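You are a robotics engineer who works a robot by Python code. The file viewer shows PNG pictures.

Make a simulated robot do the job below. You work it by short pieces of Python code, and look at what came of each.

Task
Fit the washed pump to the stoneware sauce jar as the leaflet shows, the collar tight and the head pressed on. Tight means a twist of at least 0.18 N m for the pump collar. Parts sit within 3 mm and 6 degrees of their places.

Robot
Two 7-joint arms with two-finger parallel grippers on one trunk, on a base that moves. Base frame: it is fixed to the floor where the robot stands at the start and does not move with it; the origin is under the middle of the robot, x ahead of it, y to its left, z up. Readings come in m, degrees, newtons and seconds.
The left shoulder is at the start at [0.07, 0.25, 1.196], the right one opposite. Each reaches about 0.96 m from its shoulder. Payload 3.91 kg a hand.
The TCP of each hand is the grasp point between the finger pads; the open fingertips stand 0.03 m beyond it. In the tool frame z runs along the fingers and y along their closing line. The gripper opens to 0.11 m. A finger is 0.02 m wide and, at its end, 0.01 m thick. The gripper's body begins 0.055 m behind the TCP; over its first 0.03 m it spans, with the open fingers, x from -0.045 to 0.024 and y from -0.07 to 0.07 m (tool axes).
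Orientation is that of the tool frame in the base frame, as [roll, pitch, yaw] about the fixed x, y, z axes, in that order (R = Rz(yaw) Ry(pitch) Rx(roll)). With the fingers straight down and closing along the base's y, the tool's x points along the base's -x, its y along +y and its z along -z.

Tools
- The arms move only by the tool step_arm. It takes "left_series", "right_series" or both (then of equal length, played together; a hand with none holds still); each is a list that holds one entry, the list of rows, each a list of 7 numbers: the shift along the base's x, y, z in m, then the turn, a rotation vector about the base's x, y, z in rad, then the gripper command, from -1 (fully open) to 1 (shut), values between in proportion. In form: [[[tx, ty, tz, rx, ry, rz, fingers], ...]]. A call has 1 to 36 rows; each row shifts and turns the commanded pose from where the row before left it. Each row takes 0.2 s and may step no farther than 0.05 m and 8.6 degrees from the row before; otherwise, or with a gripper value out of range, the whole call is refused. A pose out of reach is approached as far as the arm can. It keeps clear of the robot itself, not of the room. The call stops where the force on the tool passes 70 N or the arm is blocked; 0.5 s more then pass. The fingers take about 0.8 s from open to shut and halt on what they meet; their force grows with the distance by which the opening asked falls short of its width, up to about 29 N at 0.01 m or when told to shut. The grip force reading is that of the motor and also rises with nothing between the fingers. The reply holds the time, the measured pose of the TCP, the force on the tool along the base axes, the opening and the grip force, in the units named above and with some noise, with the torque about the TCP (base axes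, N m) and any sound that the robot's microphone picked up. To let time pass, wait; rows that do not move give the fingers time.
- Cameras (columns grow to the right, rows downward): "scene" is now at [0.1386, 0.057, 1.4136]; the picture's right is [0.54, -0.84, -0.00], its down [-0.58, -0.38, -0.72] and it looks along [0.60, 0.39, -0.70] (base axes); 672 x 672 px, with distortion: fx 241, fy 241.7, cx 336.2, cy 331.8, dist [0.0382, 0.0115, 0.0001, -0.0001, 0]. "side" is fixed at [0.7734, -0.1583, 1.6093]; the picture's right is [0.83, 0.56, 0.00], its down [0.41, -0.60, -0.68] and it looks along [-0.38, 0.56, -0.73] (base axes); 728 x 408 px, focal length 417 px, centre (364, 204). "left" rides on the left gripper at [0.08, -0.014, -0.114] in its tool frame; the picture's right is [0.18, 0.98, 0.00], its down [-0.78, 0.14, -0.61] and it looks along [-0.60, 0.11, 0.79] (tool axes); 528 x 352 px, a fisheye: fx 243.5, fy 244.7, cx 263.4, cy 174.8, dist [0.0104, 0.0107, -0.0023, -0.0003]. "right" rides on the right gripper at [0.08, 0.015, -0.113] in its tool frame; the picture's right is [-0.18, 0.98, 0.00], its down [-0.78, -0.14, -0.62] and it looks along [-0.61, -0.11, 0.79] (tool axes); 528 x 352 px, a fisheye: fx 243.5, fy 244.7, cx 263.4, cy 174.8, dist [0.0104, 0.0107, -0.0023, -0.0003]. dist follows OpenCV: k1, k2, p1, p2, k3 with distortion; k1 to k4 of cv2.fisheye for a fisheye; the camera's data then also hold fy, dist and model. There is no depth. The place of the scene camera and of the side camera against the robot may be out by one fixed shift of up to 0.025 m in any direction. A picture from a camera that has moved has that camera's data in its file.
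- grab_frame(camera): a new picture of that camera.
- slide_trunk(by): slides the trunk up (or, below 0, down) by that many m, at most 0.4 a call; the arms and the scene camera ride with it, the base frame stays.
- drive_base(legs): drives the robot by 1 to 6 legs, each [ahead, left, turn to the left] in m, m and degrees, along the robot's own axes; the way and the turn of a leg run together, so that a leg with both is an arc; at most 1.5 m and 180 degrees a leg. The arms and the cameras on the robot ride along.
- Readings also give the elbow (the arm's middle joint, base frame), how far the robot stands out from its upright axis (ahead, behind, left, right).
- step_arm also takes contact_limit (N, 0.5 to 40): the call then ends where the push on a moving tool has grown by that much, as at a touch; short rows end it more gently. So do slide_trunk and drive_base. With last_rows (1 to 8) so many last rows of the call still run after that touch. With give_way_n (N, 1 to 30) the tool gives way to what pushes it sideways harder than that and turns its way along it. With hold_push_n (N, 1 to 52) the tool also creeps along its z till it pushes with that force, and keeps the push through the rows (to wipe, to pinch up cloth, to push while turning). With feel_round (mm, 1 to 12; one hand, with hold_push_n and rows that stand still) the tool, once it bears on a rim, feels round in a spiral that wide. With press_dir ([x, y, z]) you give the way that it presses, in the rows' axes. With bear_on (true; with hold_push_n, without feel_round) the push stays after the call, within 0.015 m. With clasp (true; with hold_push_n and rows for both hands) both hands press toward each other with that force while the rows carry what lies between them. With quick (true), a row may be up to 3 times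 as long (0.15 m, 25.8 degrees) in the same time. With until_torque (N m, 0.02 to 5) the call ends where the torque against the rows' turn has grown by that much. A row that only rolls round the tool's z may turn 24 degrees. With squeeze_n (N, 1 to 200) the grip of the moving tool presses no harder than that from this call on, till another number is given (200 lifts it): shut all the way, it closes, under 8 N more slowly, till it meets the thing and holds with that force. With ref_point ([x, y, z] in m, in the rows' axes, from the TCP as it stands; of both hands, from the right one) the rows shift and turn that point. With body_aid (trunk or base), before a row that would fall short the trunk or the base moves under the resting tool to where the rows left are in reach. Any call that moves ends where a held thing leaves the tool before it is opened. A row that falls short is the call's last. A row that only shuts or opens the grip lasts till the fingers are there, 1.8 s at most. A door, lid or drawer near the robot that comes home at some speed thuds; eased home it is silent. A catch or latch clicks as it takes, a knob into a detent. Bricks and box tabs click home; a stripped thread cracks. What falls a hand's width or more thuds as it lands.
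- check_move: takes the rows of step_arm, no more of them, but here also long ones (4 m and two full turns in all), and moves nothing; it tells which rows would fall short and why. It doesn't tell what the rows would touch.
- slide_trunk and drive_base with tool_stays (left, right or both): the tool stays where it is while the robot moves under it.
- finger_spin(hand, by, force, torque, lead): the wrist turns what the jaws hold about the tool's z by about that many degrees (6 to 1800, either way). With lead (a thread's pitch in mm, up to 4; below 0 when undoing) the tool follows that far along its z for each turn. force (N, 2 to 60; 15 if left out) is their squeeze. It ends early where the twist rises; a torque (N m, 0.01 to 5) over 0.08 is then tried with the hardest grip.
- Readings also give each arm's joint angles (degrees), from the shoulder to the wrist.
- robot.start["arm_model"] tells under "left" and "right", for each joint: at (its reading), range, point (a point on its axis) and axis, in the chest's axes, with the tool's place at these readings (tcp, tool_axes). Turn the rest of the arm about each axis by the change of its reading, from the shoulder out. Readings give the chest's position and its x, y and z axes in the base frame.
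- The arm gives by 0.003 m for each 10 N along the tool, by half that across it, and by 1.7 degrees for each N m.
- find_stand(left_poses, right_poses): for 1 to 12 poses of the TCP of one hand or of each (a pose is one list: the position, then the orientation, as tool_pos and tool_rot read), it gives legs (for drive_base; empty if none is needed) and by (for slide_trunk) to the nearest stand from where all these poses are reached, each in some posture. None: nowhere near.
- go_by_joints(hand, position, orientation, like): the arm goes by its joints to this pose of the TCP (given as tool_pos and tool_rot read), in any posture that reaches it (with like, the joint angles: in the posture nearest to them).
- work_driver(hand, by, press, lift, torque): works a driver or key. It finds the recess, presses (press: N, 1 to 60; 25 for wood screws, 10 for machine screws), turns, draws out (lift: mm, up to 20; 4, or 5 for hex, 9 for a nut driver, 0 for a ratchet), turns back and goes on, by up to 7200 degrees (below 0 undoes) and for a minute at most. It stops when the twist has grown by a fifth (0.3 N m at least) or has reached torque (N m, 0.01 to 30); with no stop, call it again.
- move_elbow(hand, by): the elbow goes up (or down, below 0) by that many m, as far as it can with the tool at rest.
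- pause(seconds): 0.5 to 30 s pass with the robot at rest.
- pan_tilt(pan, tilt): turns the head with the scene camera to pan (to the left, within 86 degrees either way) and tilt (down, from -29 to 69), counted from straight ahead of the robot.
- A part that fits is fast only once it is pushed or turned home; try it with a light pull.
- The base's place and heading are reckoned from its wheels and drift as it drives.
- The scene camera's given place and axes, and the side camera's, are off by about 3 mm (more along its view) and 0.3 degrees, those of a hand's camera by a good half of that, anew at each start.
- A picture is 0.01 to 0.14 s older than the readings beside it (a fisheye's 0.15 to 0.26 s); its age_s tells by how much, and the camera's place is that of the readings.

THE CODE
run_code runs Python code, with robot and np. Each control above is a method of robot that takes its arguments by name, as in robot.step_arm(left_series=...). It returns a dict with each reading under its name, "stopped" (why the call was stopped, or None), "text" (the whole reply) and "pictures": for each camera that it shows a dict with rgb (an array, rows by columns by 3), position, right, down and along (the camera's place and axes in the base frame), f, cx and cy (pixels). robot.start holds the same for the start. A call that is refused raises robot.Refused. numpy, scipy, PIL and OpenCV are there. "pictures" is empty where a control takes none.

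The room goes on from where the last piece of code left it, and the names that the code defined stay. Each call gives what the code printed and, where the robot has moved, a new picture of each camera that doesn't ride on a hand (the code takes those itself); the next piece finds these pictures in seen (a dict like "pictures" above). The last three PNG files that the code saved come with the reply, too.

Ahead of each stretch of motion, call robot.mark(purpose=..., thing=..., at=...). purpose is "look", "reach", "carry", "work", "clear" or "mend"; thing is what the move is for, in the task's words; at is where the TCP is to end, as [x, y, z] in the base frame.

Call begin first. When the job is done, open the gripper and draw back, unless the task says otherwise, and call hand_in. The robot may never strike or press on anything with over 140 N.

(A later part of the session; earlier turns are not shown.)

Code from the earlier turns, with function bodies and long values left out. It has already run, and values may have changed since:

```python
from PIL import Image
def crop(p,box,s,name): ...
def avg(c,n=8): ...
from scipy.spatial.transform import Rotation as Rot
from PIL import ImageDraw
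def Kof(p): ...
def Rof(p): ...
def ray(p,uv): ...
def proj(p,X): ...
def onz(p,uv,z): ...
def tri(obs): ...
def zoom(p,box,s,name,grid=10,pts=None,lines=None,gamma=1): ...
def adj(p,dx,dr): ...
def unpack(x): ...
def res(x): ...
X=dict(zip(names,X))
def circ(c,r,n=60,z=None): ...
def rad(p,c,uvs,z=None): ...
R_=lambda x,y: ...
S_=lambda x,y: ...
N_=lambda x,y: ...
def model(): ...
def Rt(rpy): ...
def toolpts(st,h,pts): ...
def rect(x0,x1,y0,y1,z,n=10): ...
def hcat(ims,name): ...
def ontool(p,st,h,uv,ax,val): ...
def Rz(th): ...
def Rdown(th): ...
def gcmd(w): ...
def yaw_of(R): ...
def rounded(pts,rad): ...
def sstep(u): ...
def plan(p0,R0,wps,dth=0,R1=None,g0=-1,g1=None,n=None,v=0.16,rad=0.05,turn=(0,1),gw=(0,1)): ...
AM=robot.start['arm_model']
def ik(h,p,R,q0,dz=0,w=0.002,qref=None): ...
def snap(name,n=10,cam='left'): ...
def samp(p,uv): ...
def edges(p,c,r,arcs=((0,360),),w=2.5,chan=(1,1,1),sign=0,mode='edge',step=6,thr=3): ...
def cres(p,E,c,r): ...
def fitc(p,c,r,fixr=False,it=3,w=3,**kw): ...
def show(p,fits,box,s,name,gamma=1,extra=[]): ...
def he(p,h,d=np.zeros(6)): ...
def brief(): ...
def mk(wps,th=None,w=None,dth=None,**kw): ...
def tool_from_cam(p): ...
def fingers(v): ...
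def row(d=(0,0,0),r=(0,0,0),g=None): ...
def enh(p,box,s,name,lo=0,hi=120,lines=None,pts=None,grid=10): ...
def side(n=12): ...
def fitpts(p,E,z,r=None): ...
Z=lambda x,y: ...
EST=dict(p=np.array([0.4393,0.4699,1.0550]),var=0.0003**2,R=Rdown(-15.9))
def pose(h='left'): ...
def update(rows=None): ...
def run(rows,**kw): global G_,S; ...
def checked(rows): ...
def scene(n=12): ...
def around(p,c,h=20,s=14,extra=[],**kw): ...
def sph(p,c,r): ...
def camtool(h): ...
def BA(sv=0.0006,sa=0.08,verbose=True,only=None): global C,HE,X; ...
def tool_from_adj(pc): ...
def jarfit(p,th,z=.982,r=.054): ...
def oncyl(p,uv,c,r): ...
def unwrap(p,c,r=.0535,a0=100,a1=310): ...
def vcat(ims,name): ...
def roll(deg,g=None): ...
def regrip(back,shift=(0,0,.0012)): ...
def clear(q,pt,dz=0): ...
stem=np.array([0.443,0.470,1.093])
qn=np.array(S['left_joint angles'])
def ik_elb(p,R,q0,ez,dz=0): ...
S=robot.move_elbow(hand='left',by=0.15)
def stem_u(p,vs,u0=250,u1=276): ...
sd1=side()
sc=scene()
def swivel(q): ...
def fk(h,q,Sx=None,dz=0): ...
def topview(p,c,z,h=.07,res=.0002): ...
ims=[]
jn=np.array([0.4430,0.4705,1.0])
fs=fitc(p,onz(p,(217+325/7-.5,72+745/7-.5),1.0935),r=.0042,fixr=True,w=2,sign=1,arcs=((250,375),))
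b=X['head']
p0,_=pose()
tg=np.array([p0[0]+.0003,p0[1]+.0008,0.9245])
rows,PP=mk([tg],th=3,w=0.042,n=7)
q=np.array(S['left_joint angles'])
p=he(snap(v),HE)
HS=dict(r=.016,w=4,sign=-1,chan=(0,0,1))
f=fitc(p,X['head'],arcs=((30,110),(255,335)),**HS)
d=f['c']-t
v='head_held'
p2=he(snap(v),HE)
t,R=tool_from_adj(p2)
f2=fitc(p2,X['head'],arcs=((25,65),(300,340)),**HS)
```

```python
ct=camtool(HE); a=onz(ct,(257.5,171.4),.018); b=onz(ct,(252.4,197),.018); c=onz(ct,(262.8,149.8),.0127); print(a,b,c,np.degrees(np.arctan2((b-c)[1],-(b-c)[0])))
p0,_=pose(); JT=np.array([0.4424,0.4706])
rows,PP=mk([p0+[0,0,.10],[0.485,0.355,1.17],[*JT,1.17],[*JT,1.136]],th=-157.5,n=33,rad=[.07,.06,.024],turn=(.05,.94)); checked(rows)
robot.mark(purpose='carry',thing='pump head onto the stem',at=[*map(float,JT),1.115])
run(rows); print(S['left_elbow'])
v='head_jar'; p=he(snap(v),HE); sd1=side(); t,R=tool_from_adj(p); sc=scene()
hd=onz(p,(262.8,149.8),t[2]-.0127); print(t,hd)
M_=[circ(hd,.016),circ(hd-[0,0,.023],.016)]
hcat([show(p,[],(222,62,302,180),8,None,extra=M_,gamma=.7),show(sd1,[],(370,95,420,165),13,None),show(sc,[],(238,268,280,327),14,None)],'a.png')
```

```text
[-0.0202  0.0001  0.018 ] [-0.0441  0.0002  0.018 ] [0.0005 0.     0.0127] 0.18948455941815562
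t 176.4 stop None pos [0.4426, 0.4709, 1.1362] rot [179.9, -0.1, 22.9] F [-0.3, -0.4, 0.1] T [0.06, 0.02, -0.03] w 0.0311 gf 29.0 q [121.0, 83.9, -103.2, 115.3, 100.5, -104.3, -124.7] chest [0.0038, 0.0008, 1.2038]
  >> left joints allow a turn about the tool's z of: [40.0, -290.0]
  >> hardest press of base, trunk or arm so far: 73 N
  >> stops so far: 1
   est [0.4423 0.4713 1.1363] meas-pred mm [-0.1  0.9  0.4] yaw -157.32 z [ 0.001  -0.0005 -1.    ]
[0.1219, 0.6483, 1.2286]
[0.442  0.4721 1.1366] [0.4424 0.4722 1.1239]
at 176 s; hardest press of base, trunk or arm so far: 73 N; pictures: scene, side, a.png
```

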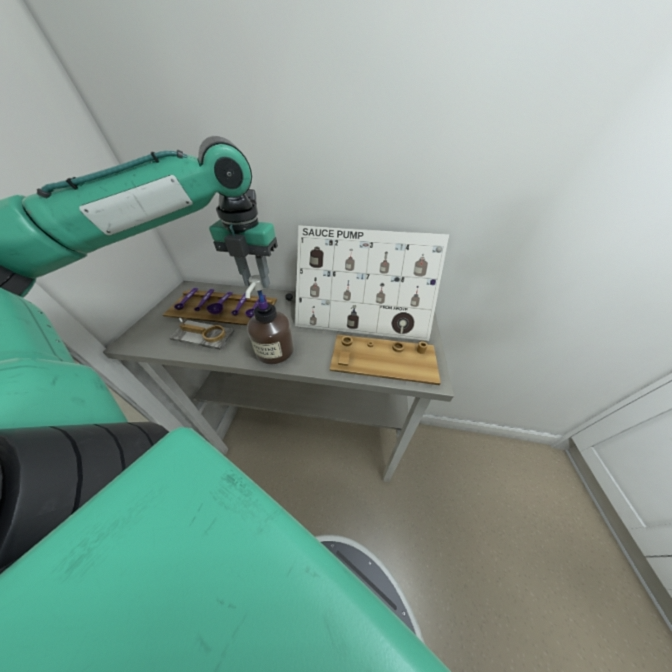

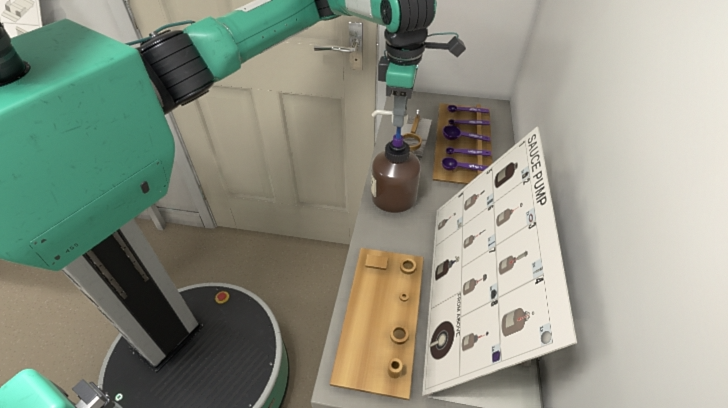

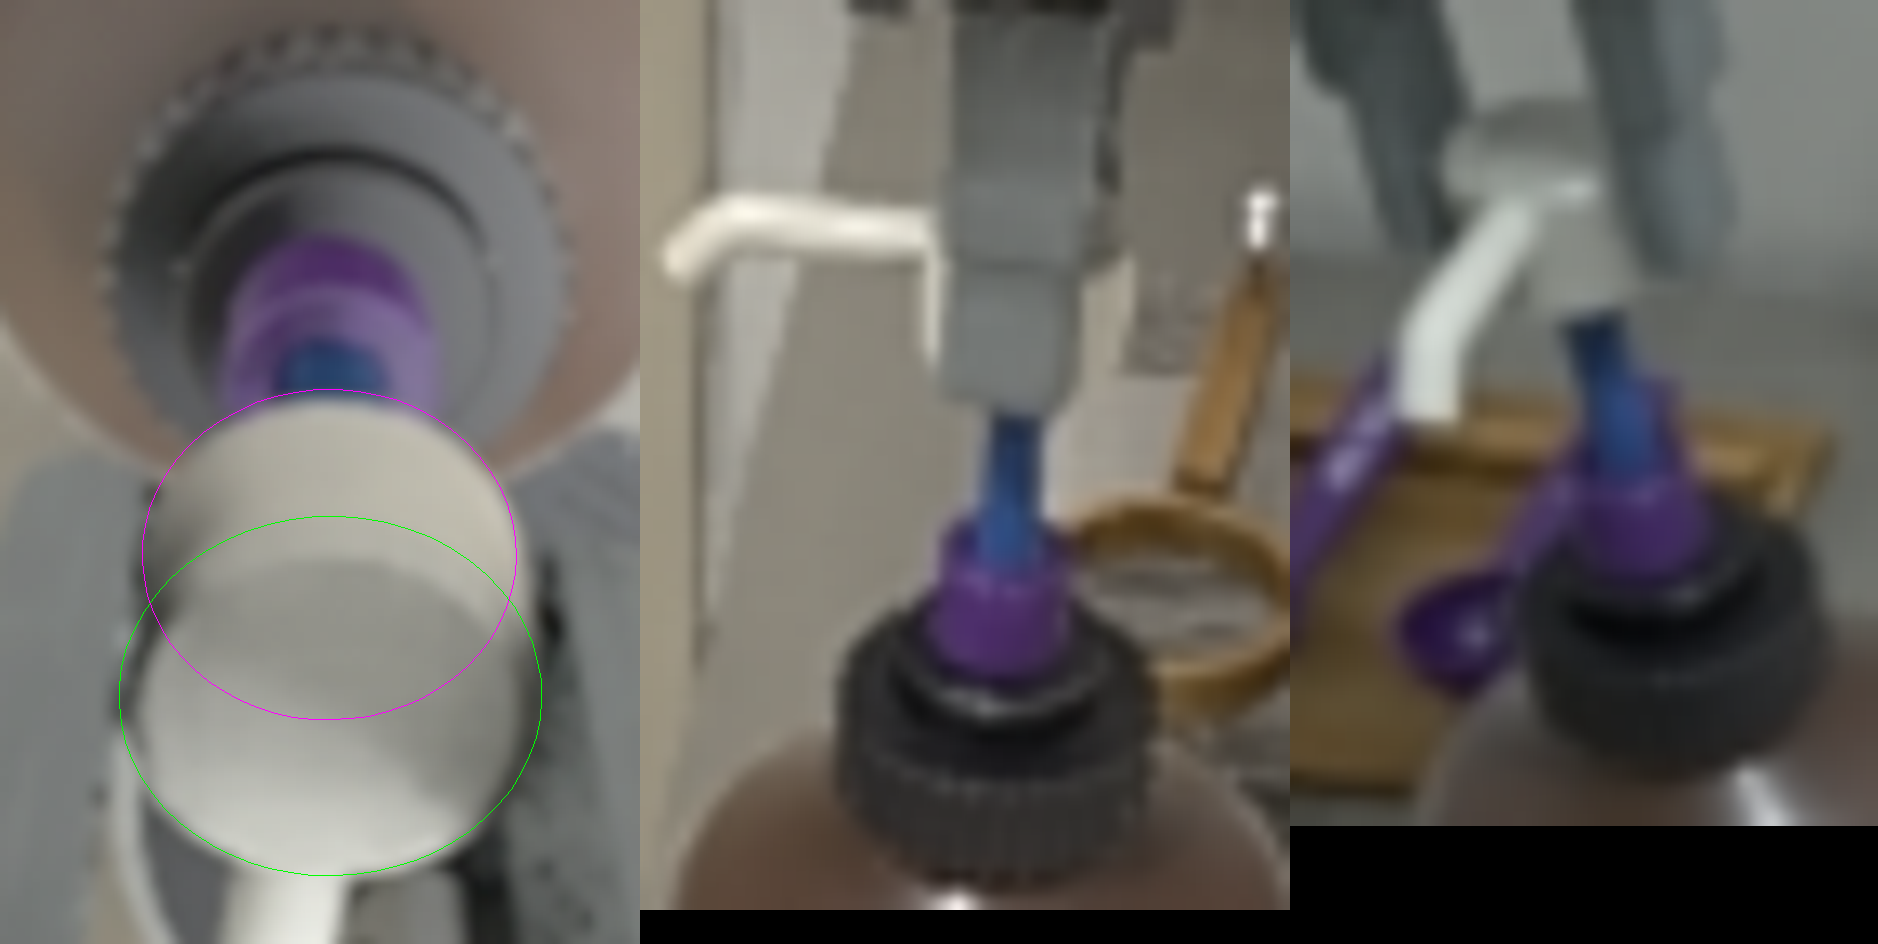

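```python
fb=fitc(p,[.4425,.4715,1.0425],r=.0170,w=3,sign=-1,arcs=((-40,85),),thr=1,fixr=True); print('boss',fb['c'])
fs=fitc(p,[.4425,.4715,1.061],r=.0049,fixr=True,w=2.5,sign=1,chan=(1,-1,0),arcs=((-60,105),),thr=1); print('stem at sleeve',fs['c'],fs['rms'],'head',hd)
rows=[row((-.0002,-.0004,-.002)),row((0,0,-.0025))]+[row((0,0,-.0015))]*14
run(rows,contact_limit=3)
v='head_on'; p=he(snap(v),HE); sd1=side(); sc=scene()
hcat([show(p,[],(222,62,302,180),8,None,gamma=.7),show(sd1,[],(370,95,420,165),13,None),show(sc,[],(238,268,280,327),14,None)],'a.png')
```

```text
boss [0.4432 0.4723 1.0425]
stem at sleeve [0.4422 0.4717 1.061 ] 0.2944117353699604 head [0.4424 0.4722 1.1239]
t 178.6 stop stopped in row 8 (left hand): the force on the tool changed by as much as was asked; the commanded pose now lies on the row's line, as far along as the tool got pos [0.4431, 0.4715, 1.1246] rot [179.9, -0.1, 22.9] F [-0.1, -0.4, -0.6] T [0.02, -0.05, -0.01] w 0.0311 gf 29.8 q [119.8, 84.2, -103.4, 115.8, 99.8, -103.1, -124.8] chest [0.0038, 0.0008, 1.2037]
  >> left joints allow a turn about the tool's z of: [40.0, -290.0]
  >> hardest press of base, trunk or arm so far: 73 N
  >> stops so far: 1
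  >> stopped in row 8 (left hand): the force on the tool changed by as much as was asked; the commanded pose now lies on the row's line, as far along as the tool got
   est [0.4424 0.4707 1.1258] meas-pred mm [ 0.7 -0.2 14.9] yaw -157.2 z [ 0.0014 -0.0005 -1.    ]
at 179 s; hardest press of base, trunk or arm so far: 73 N; pictures: scene, side, a.png
```

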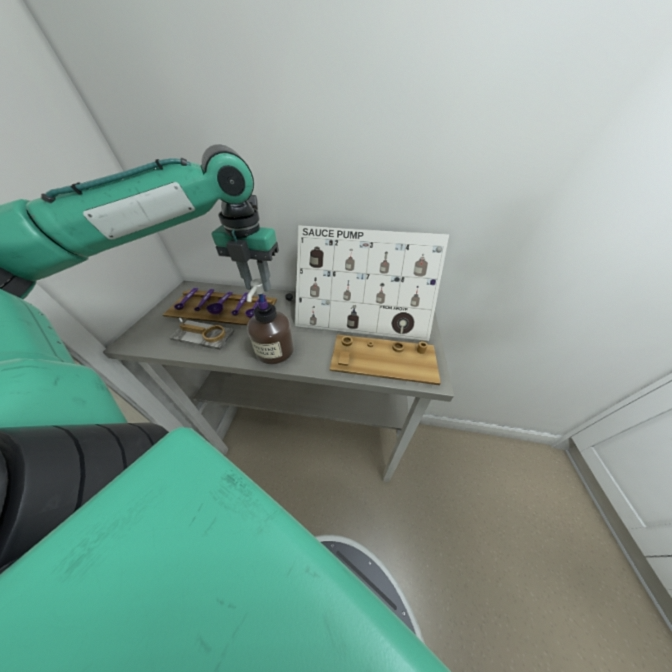

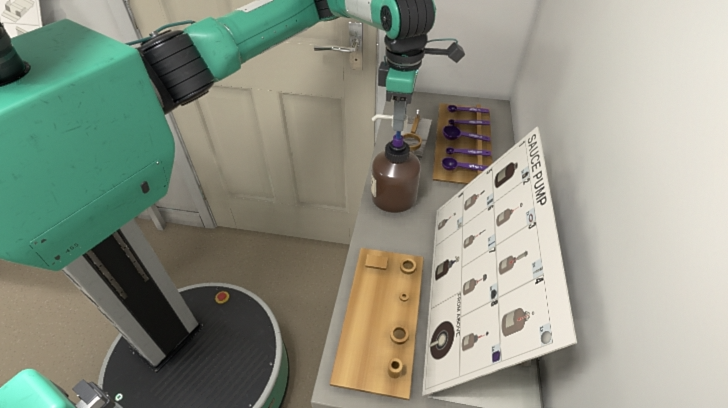

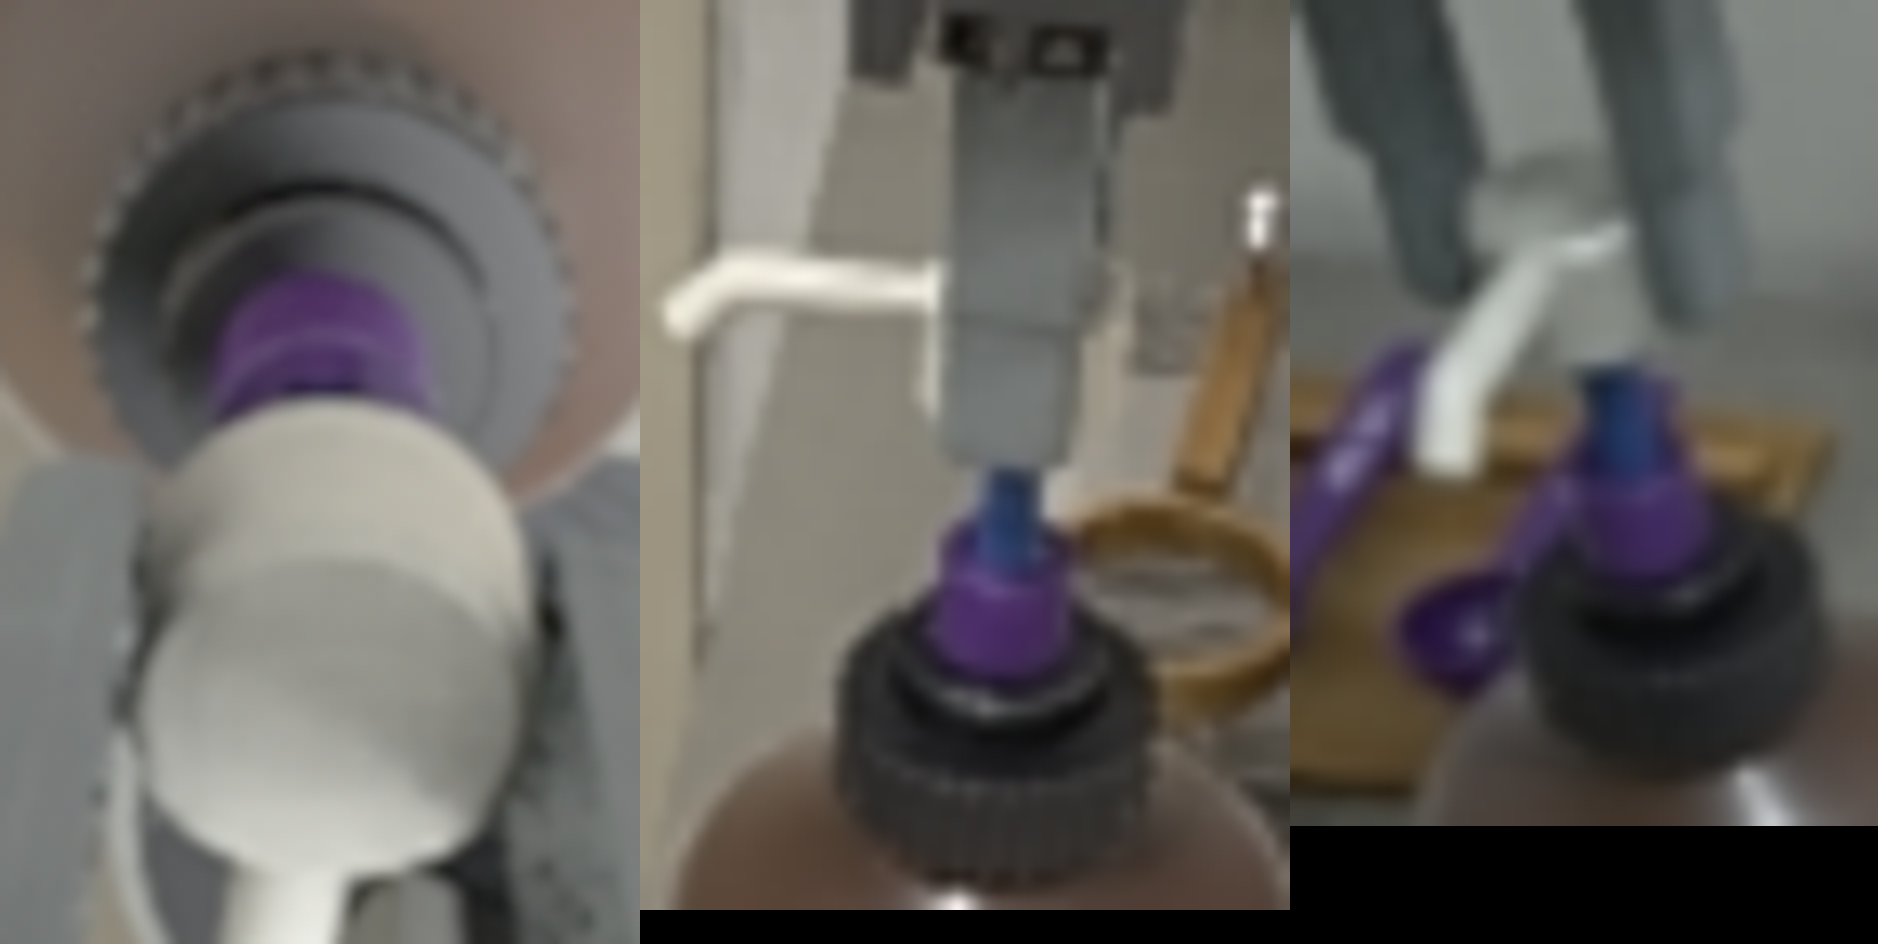

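```python
o=X['lfBL']; up=X['lfTL']-o; up/=np.linalg.norm(up); rt=np.array([0.411,-0.911,0]); rt-=up*(rt@up); rt/=np.linalg.norm(rt)
def leaf(p,a0,a1,b0,b1,res=.0001):
    A,B=np.meshgrid(np.arange(a0,a1,res),np.arange(b1,b0,-res)); P3=o+A[...,None]*rt+B[...,None]*up
    im=samp(p,proj(p,P3.reshape(-1,3)).reshape(*A.shape,2)); im=Image.fromarray((255*(im/im.max()).clip(0,1)**.8).astype(np.uint8)); d=ImageDraw.Draw(im)
    for y in range(0,im.height,50): d.line([0,y,10,y],fill=(255,0,0)); d.text((12,y),str(y),fill=(255,0,0))
    return im
hcat([leaf(C['ball_lo'],.13,.19,0,.095),leaf(C['piston_lo'],.13,.19,0,.095),leaf(C['barrel_lo'],.27,.36,0,.095,res=.00015)],'a.png')
```

```text
at 179 s; hardest press of base, trunk or arm so far: 73 N; pictures: a.png
```

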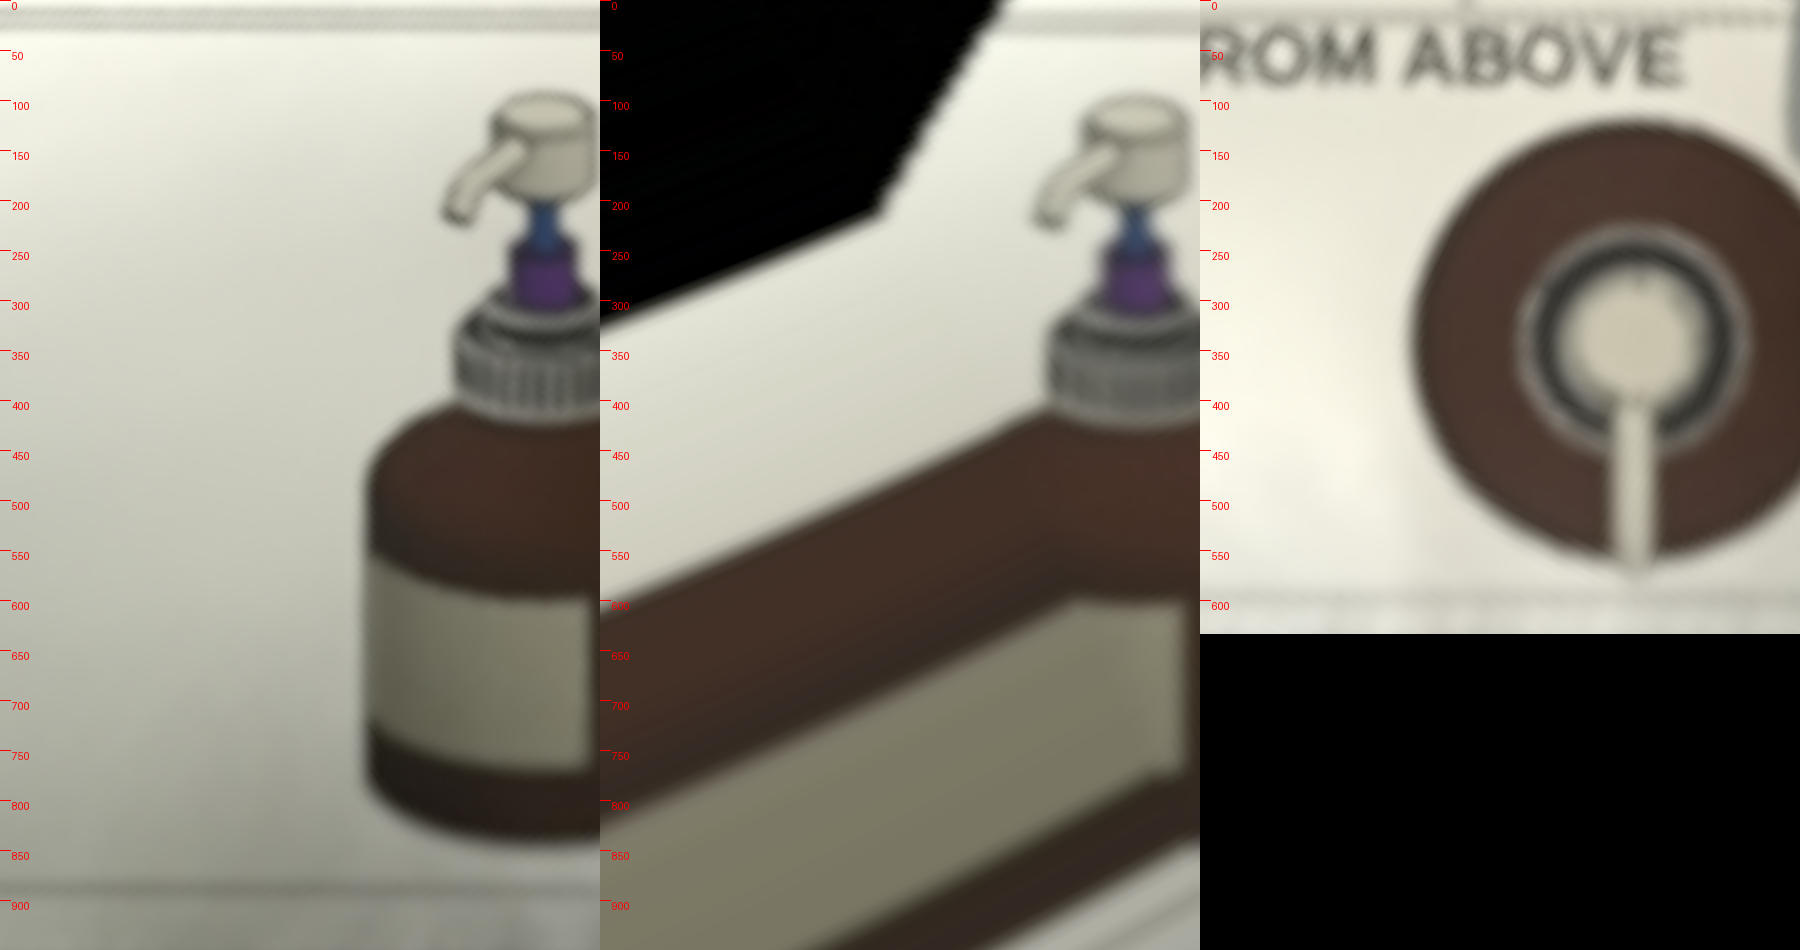

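```python
robot.mark(purpose='work',thing='press the pump head on',at=[0.4425,0.4708,1.1155])
run([row((0,0,-.0012))]*19,contact_limit=30)
v='head_press'; p=he(snap(v),HE); sd1=side(); sc=scene(); print(tool_from_adj(p)[0])
hcat([show(p,[],(222,62,302,180),8,None,gamma=.7),show(sd1,[],(370,95,420,165),13,None),show(sc,[],(238,268,280,327),14,None)],'a.png')
```

```text
t 182.7 stop None pos [0.4417, 0.4678, 1.1158] rot [179.9, -0.7, 22.8] F [1.0, -0.1, 25.4] T [0.07, -0.04, 0.02] w 0.0312 gf 29.0 q [118.2, 84.6, -103.4, 116.5, 98.6, -101.4, -124.8] chest [0.0014, -0.0005, 1.2034]
  >> left joints allow a turn about the tool's z of: [40.0, -290.0]
  >> heard: snap
  >> hardest press of base, trunk or arm so far: 73 N
  >> stops so far: 1
   est [0.442  0.4679 1.1153] meas-pred mm [-1.1 -2.9 12.4] yaw -157.19 z [ 0.012   0.0032 -0.9999]
[0.4409 0.468  1.1148]
at 183 s; hardest press of base, trunk or arm so far: 73 N; pictures: scene, side, a.png
```

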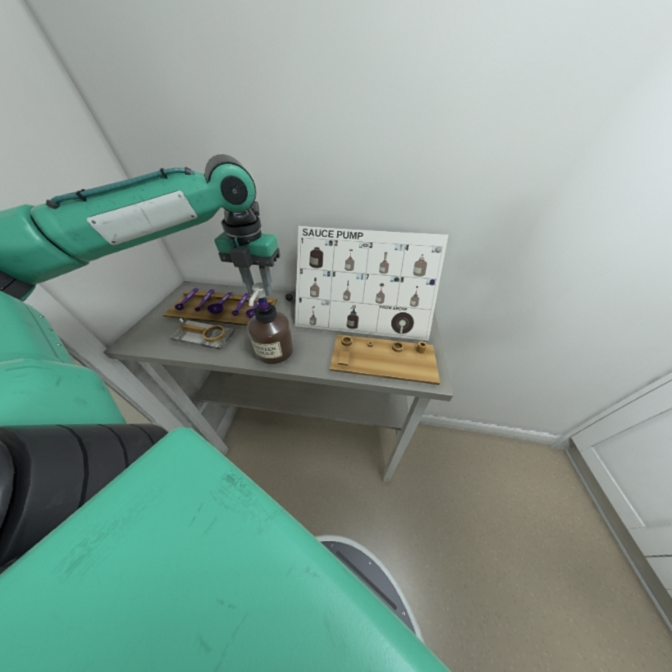

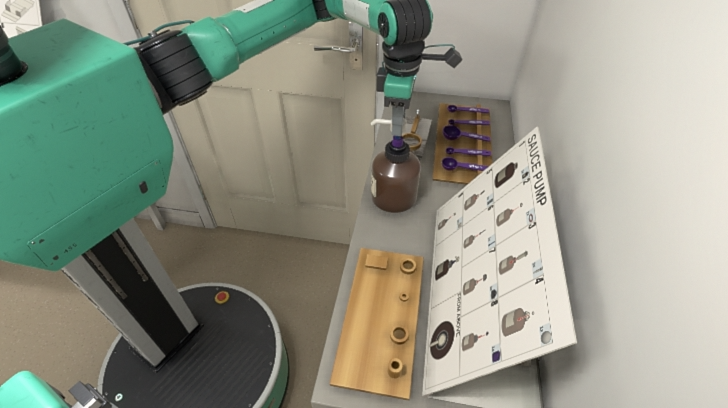

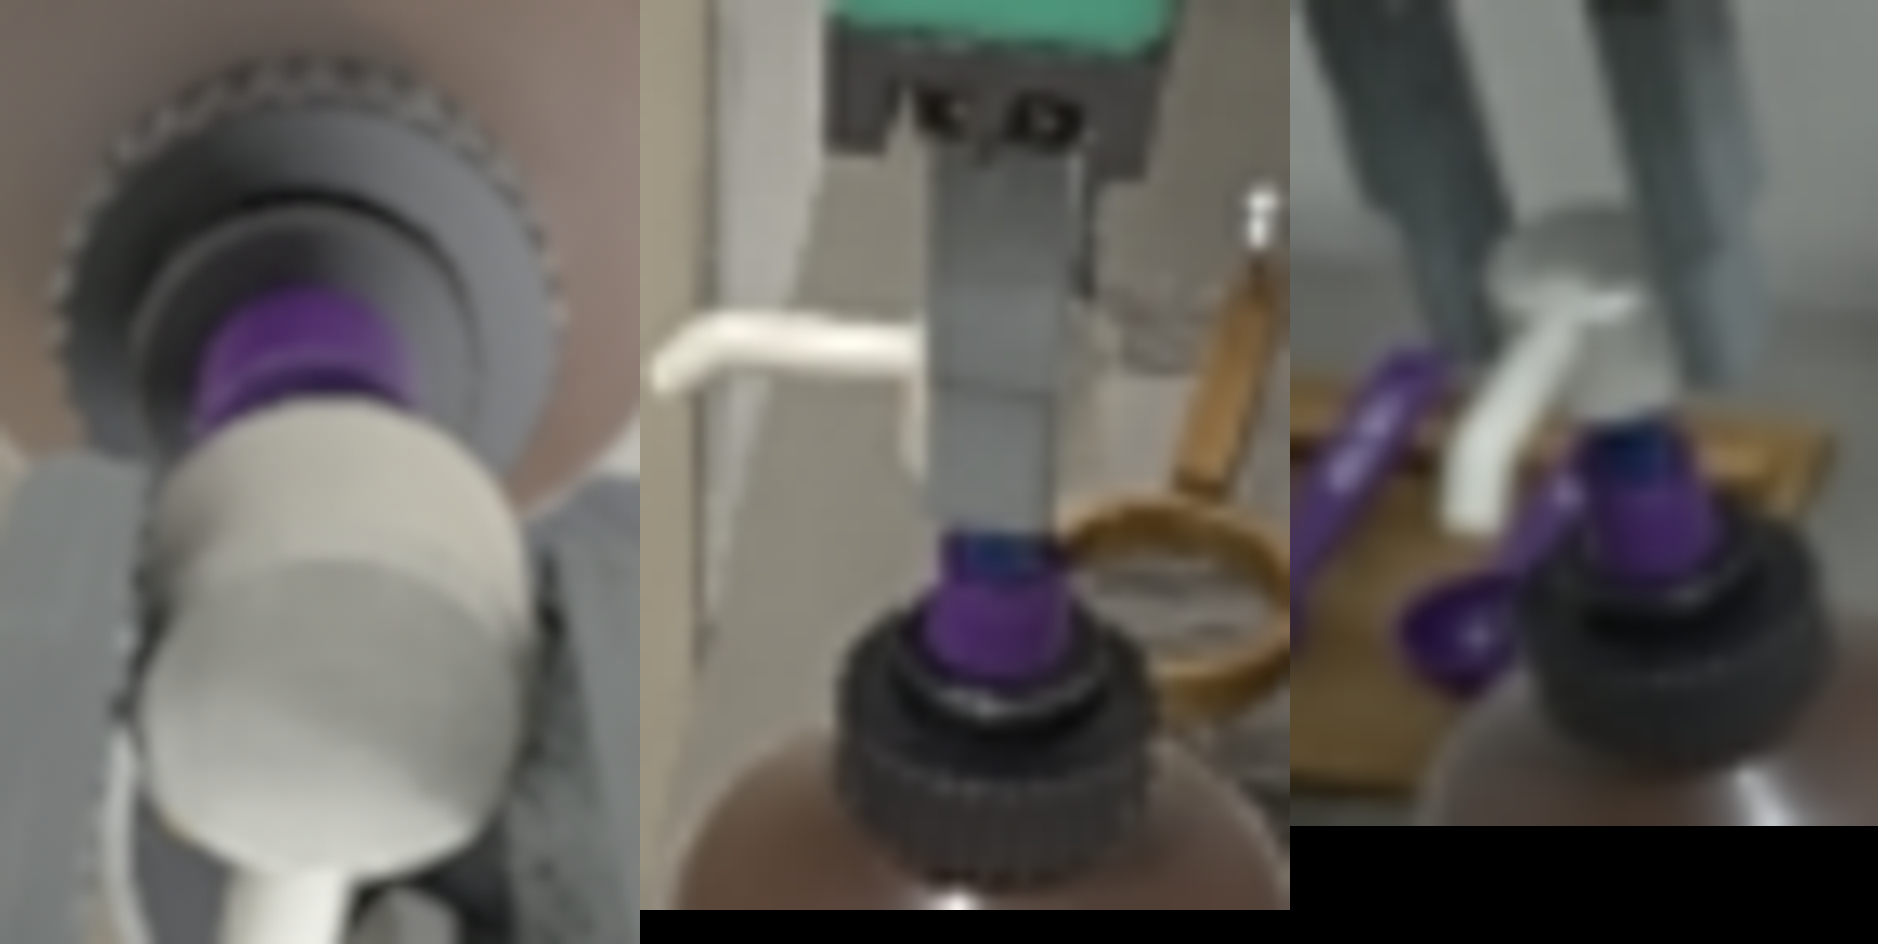

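```python
robot.mark(purpose='work',thing='check the pump head with a light pull',at=[0.4425,0.4708,1.118])
run([row((0,0,.003)),row((0,0,.005)),row((0,0,.004)),row((0,0,.0015)),row((0,0,.001)),row(),row(),row()]); update()
v='head_pull'; p=he(snap(v),HE); sd1=side(); sc=scene(); print(tool_from_adj(p)[0])
hcat([show(p,[],(222,62,302,180),8,None,gamma=.7),show(sd1,[],(370,95,420,165),13,None),show(sc,[],(238,268,280,327),14,None)],'a.png')
```

```text
t 184.4 stop None pos [0.4417, 0.4715, 1.1174] rot [180.0, -0.1, 23.0] F [-0.4, -0.7, 0.2] T [0.0, 0.0, -0.01] w 0.0311 gf 29.3 q [118.2, 84.6, -102.9, 116.2, 99.0, -102.2, -124.8] chest [0.0034, 0.0001, 1.2045]
  >> left joints allow a turn about the tool's z of: [40.0, -290.0]
  >> hardest press of base, trunk or arm so far: 73 N
  >> stops so far: 1
   est [0.4417 0.4714 1.1165] meas-pred mm [ -0.7   3.5 -13.4] yaw -157.06 z [ 0.0018  0.0008 -1.    ]
[0.4408 0.4713 1.1155]
at 184 s; hardest press of base, trunk or arm so far: 73 N; pictures: scene, side, a.png
```

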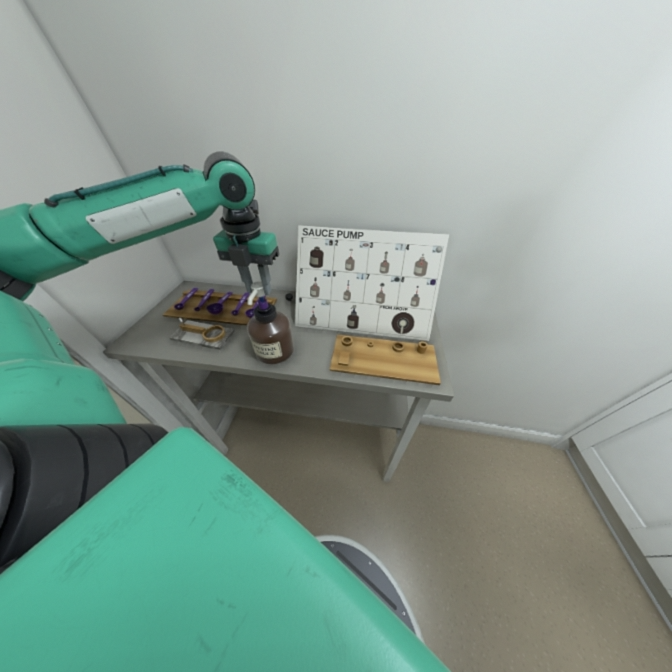

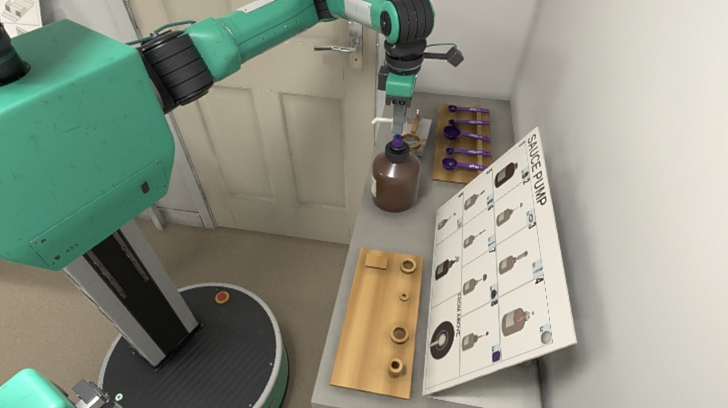

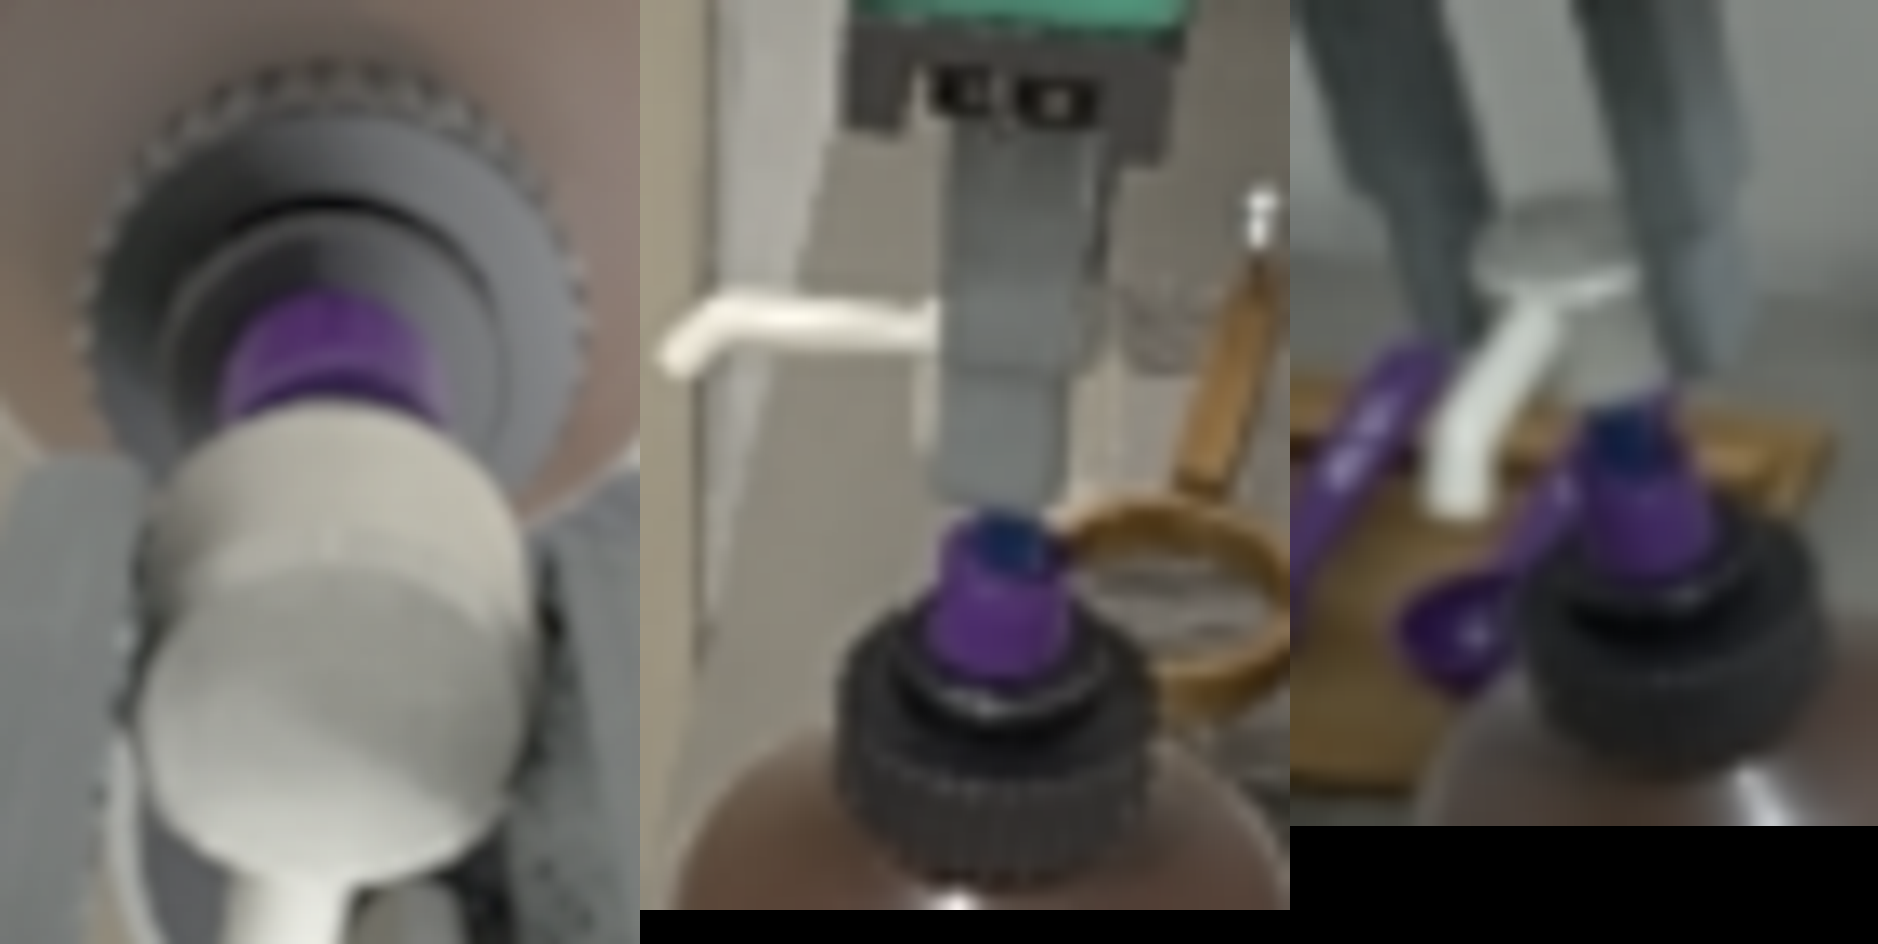

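```python
run([row((.0001,0,-.0006))]*6,contact_limit=3); update(); print(EST['p'])
robot.mark(purpose='clear',thing='pump head',at=[0.39,0.445,1.23])
g=gcmd(.056)
run([row(g=gcmd(.036)),row(g=gcmd(.046)),row(g=g)])
v='head_rel'; p=he(snap(v),HE); sd1=side(); sc=scene(); print(tool_from_adj(p)[0])
hcat([show(p,[],(222,62,302,205),7,None,gamma=.7),show(sd1,[],(370,95,420,165),13,None),show(sc,[],(238,268,280,327),14,None)],'a.png')
```

```text
t 186.0 stop stopped in row 5 (left hand): the force on the tool changed by as much as was asked; the commanded pose now lies on the row's line, as far along as the tool got pos [0.4421, 0.4698, 1.1167] rot [-179.9, 0.0, 23.0] F [0.7, 0.2, 0.2] T [0.05, -0.01, -0.01] w 0.0311 gf 29.3 q [118.0, 84.5, -102.9, 116.3, 99.0, -102.1, -124.7] chest [0.0033, 0.0001, 1.2044]
  >> left joints allow a turn about the tool's z of: [40.0, -290.0]
  >> hardest press of base, trunk or arm so far: 73 N
  >> stops so far: 1
  >> stopped in row 5 (left hand): the force on the tool changed by as much as was asked; the commanded pose now lies on the row's line, as far along as the tool got
   est [0.4419 0.4707 1.1165] meas-pred mm [ 0.1 -1.4  3.7] yaw -157.03 z [ 0.0008  0.0009 -1.    ]
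[0.442  0.47   1.1165]
t 187.5 stop None pos [0.4418, 0.4699, 1.1164] rot [179.9, 0.1, 22.8] F [0.1, 0.4, -0.4] T [-0.04, -0.02, 0.0] w 0.0562 gf 0.1 q [118.0, 84.6, -102.9, 116.3, 99.1, -102.1, -124.7] chest [0.0033, 0.0001, 1.2045]
  >> left joints allow a turn about the tool's z of: [40.0, -290.0]
  >> hardest press of base, trunk or arm so far: 73 N
  >> stops so far: 1
   est [0.4416 0.4701 1.1165] meas-pred mm [-0.6  0.1 -0.1] yaw -157.07 z [-0.0011 -0.0003 -1.    ]
[0.4409 0.4704 1.1166]
at 188 s; hardest press of base, trunk or arm so far: 73 N; pictures: scene, side, a.png
```

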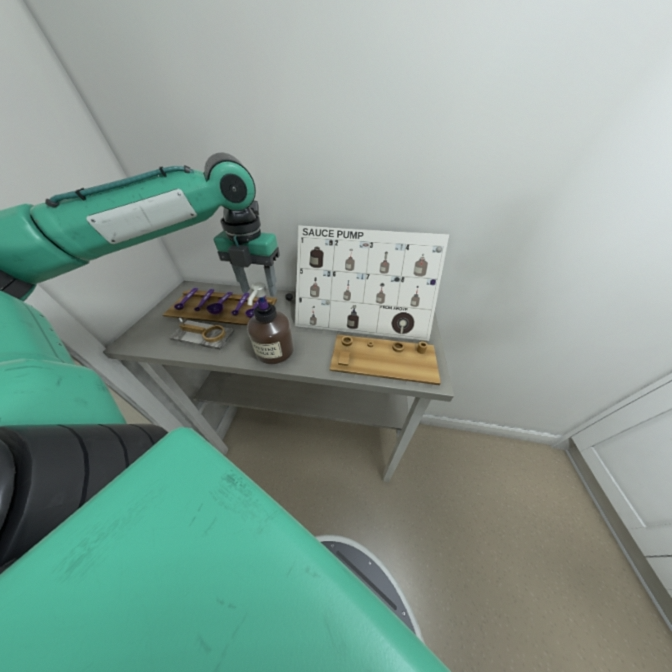

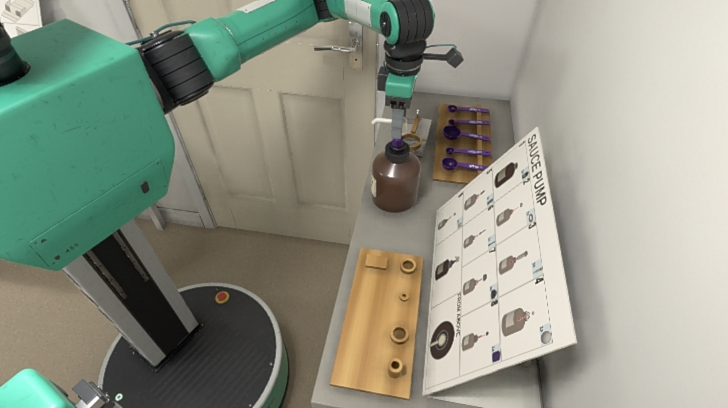

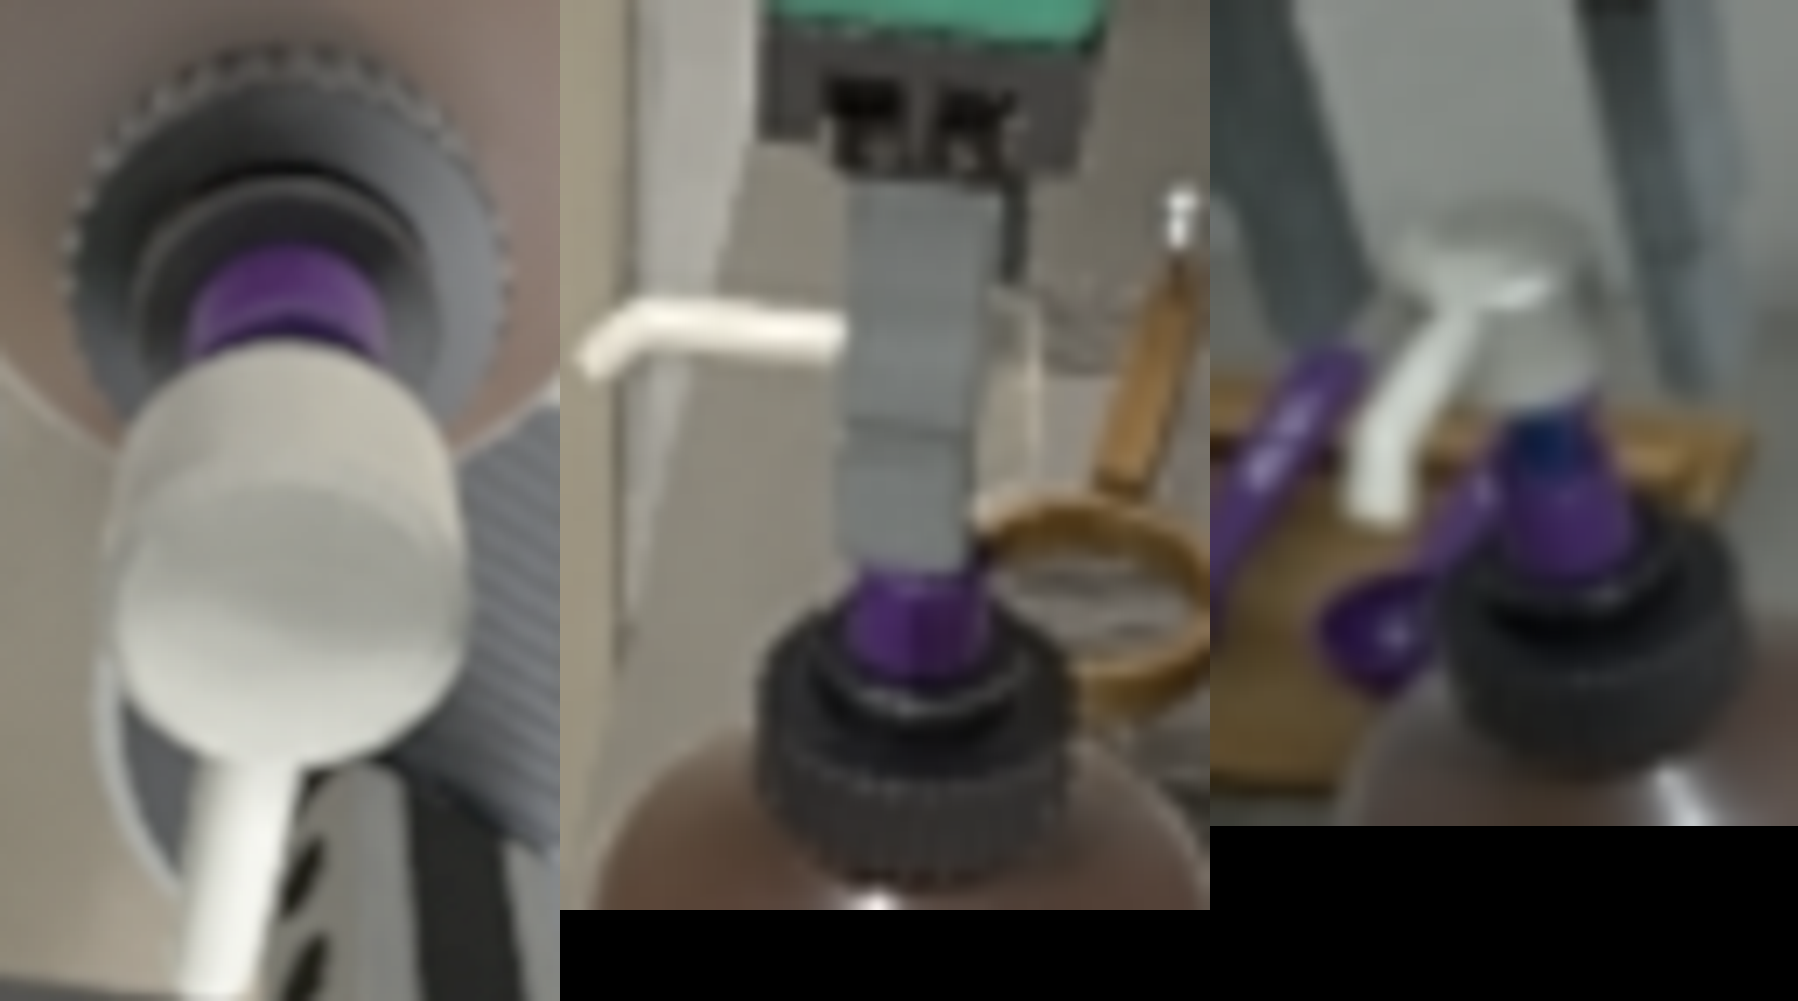

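```python
p0,_=pose()
robot.mark(purpose='clear',thing='pump head',at=[0.39,0.445,1.21])
rows,PP=mk([p0+[0,0,.06],[0.39,0.445,1.21]],w=0.11,n=9,rad=.025)
print(np.round(PP,4))
print(np.round(rows,4))
checked(rows)
```

```text
[[0.4416 0.4701 1.1165]
 [0.4416 0.4701 1.1207]
 [0.4416 0.4701 1.1319]
 [0.4416 0.4701 1.1482]
 [0.4394 0.469  1.1671]
 [0.4291 0.464  1.1836]
 [0.4146 0.4569 1.194 ]
 [0.402  0.4508 1.2022]
 [0.3933 0.4466 1.2079]
 [0.39   0.445  1.21  ]]
[[ 0.      0.      0.0042  0.      0.      0.     -0.1273]
 [ 0.      0.      0.0112  0.      0.      0.     -0.2364]
 [ 0.      0.      0.0162  0.      0.      0.     -0.3455]
 [-0.0023 -0.0011  0.019   0.      0.      0.     -0.4545]
 [-0.0102 -0.005   0.0165  0.      0.      0.     -0.5636]
 [-0.0145 -0.0071  0.0104  0.      0.      0.     -0.6727]
 [-0.0126 -0.0061  0.0082  0.      0.      0.     -0.7818]
 [-0.0087 -0.0042  0.0057  0.      0.      0.     -0.8909]
 [-0.0033 -0.0016  0.0021  0.      0.      0.     -1.    ]]
at 188 s; hardest press of base, trunk or arm so far: 73 N; pictures: scene, side
```

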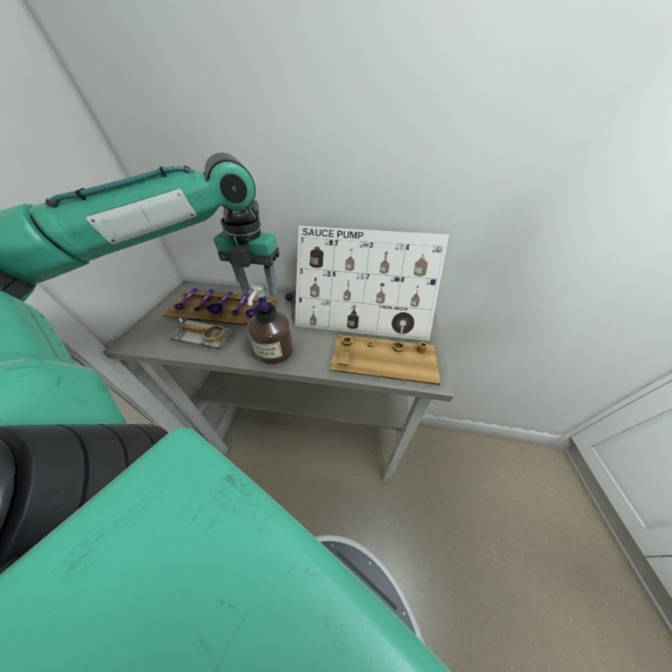

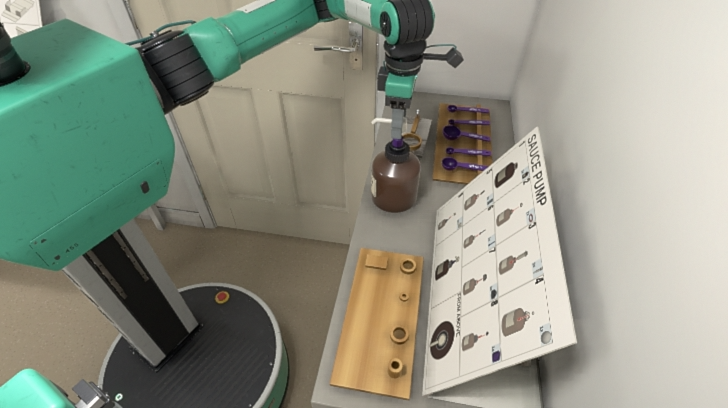

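```python
r=run(rows)
print(pose())
sd1=side(); sc=scene()
hcat([show(sd1,[],(360,95,430,215),8,None),show(sc,[],(235,268,300,365),10,None)],'a.png')
```

```text
t 189.6 stop None pos [0.3907, 0.4457, 1.2076] rot [179.7, 0.1, 22.6] F [0.1, 0.1, 0.5] T [-0.01, 0.01, -0.01] w 0.11 gf 0.1 q [124.5, 84.1, -92.8, 119.9, 110.1, -114.7, -117.2] chest [0.0031, 0.0, 1.2045]
  >> left joints allow a turn about the tool's z of: [50.0, -290.0]
  >> hardest press of base, trunk or arm so far: 73 N
  >> stops so far: 1
   est [0.3904 0.4452 1.2086] meas-pred mm [ 0.6  0.2 -2.1] yaw -157.23 z [-0.0003 -0.0025 -1.    ]
(array([0.3904, 0.4452, 1.2086]), array([[ 0.9221,  0.387 , -0.0003],
       [ 0.387 , -0.9221, -0.0025],
       [-0.0012,  0.0022, -1.    ]]))
at 190 s; hardest press of base, trunk or arm so far: 73 N; pictures: scene, side, a.png
```

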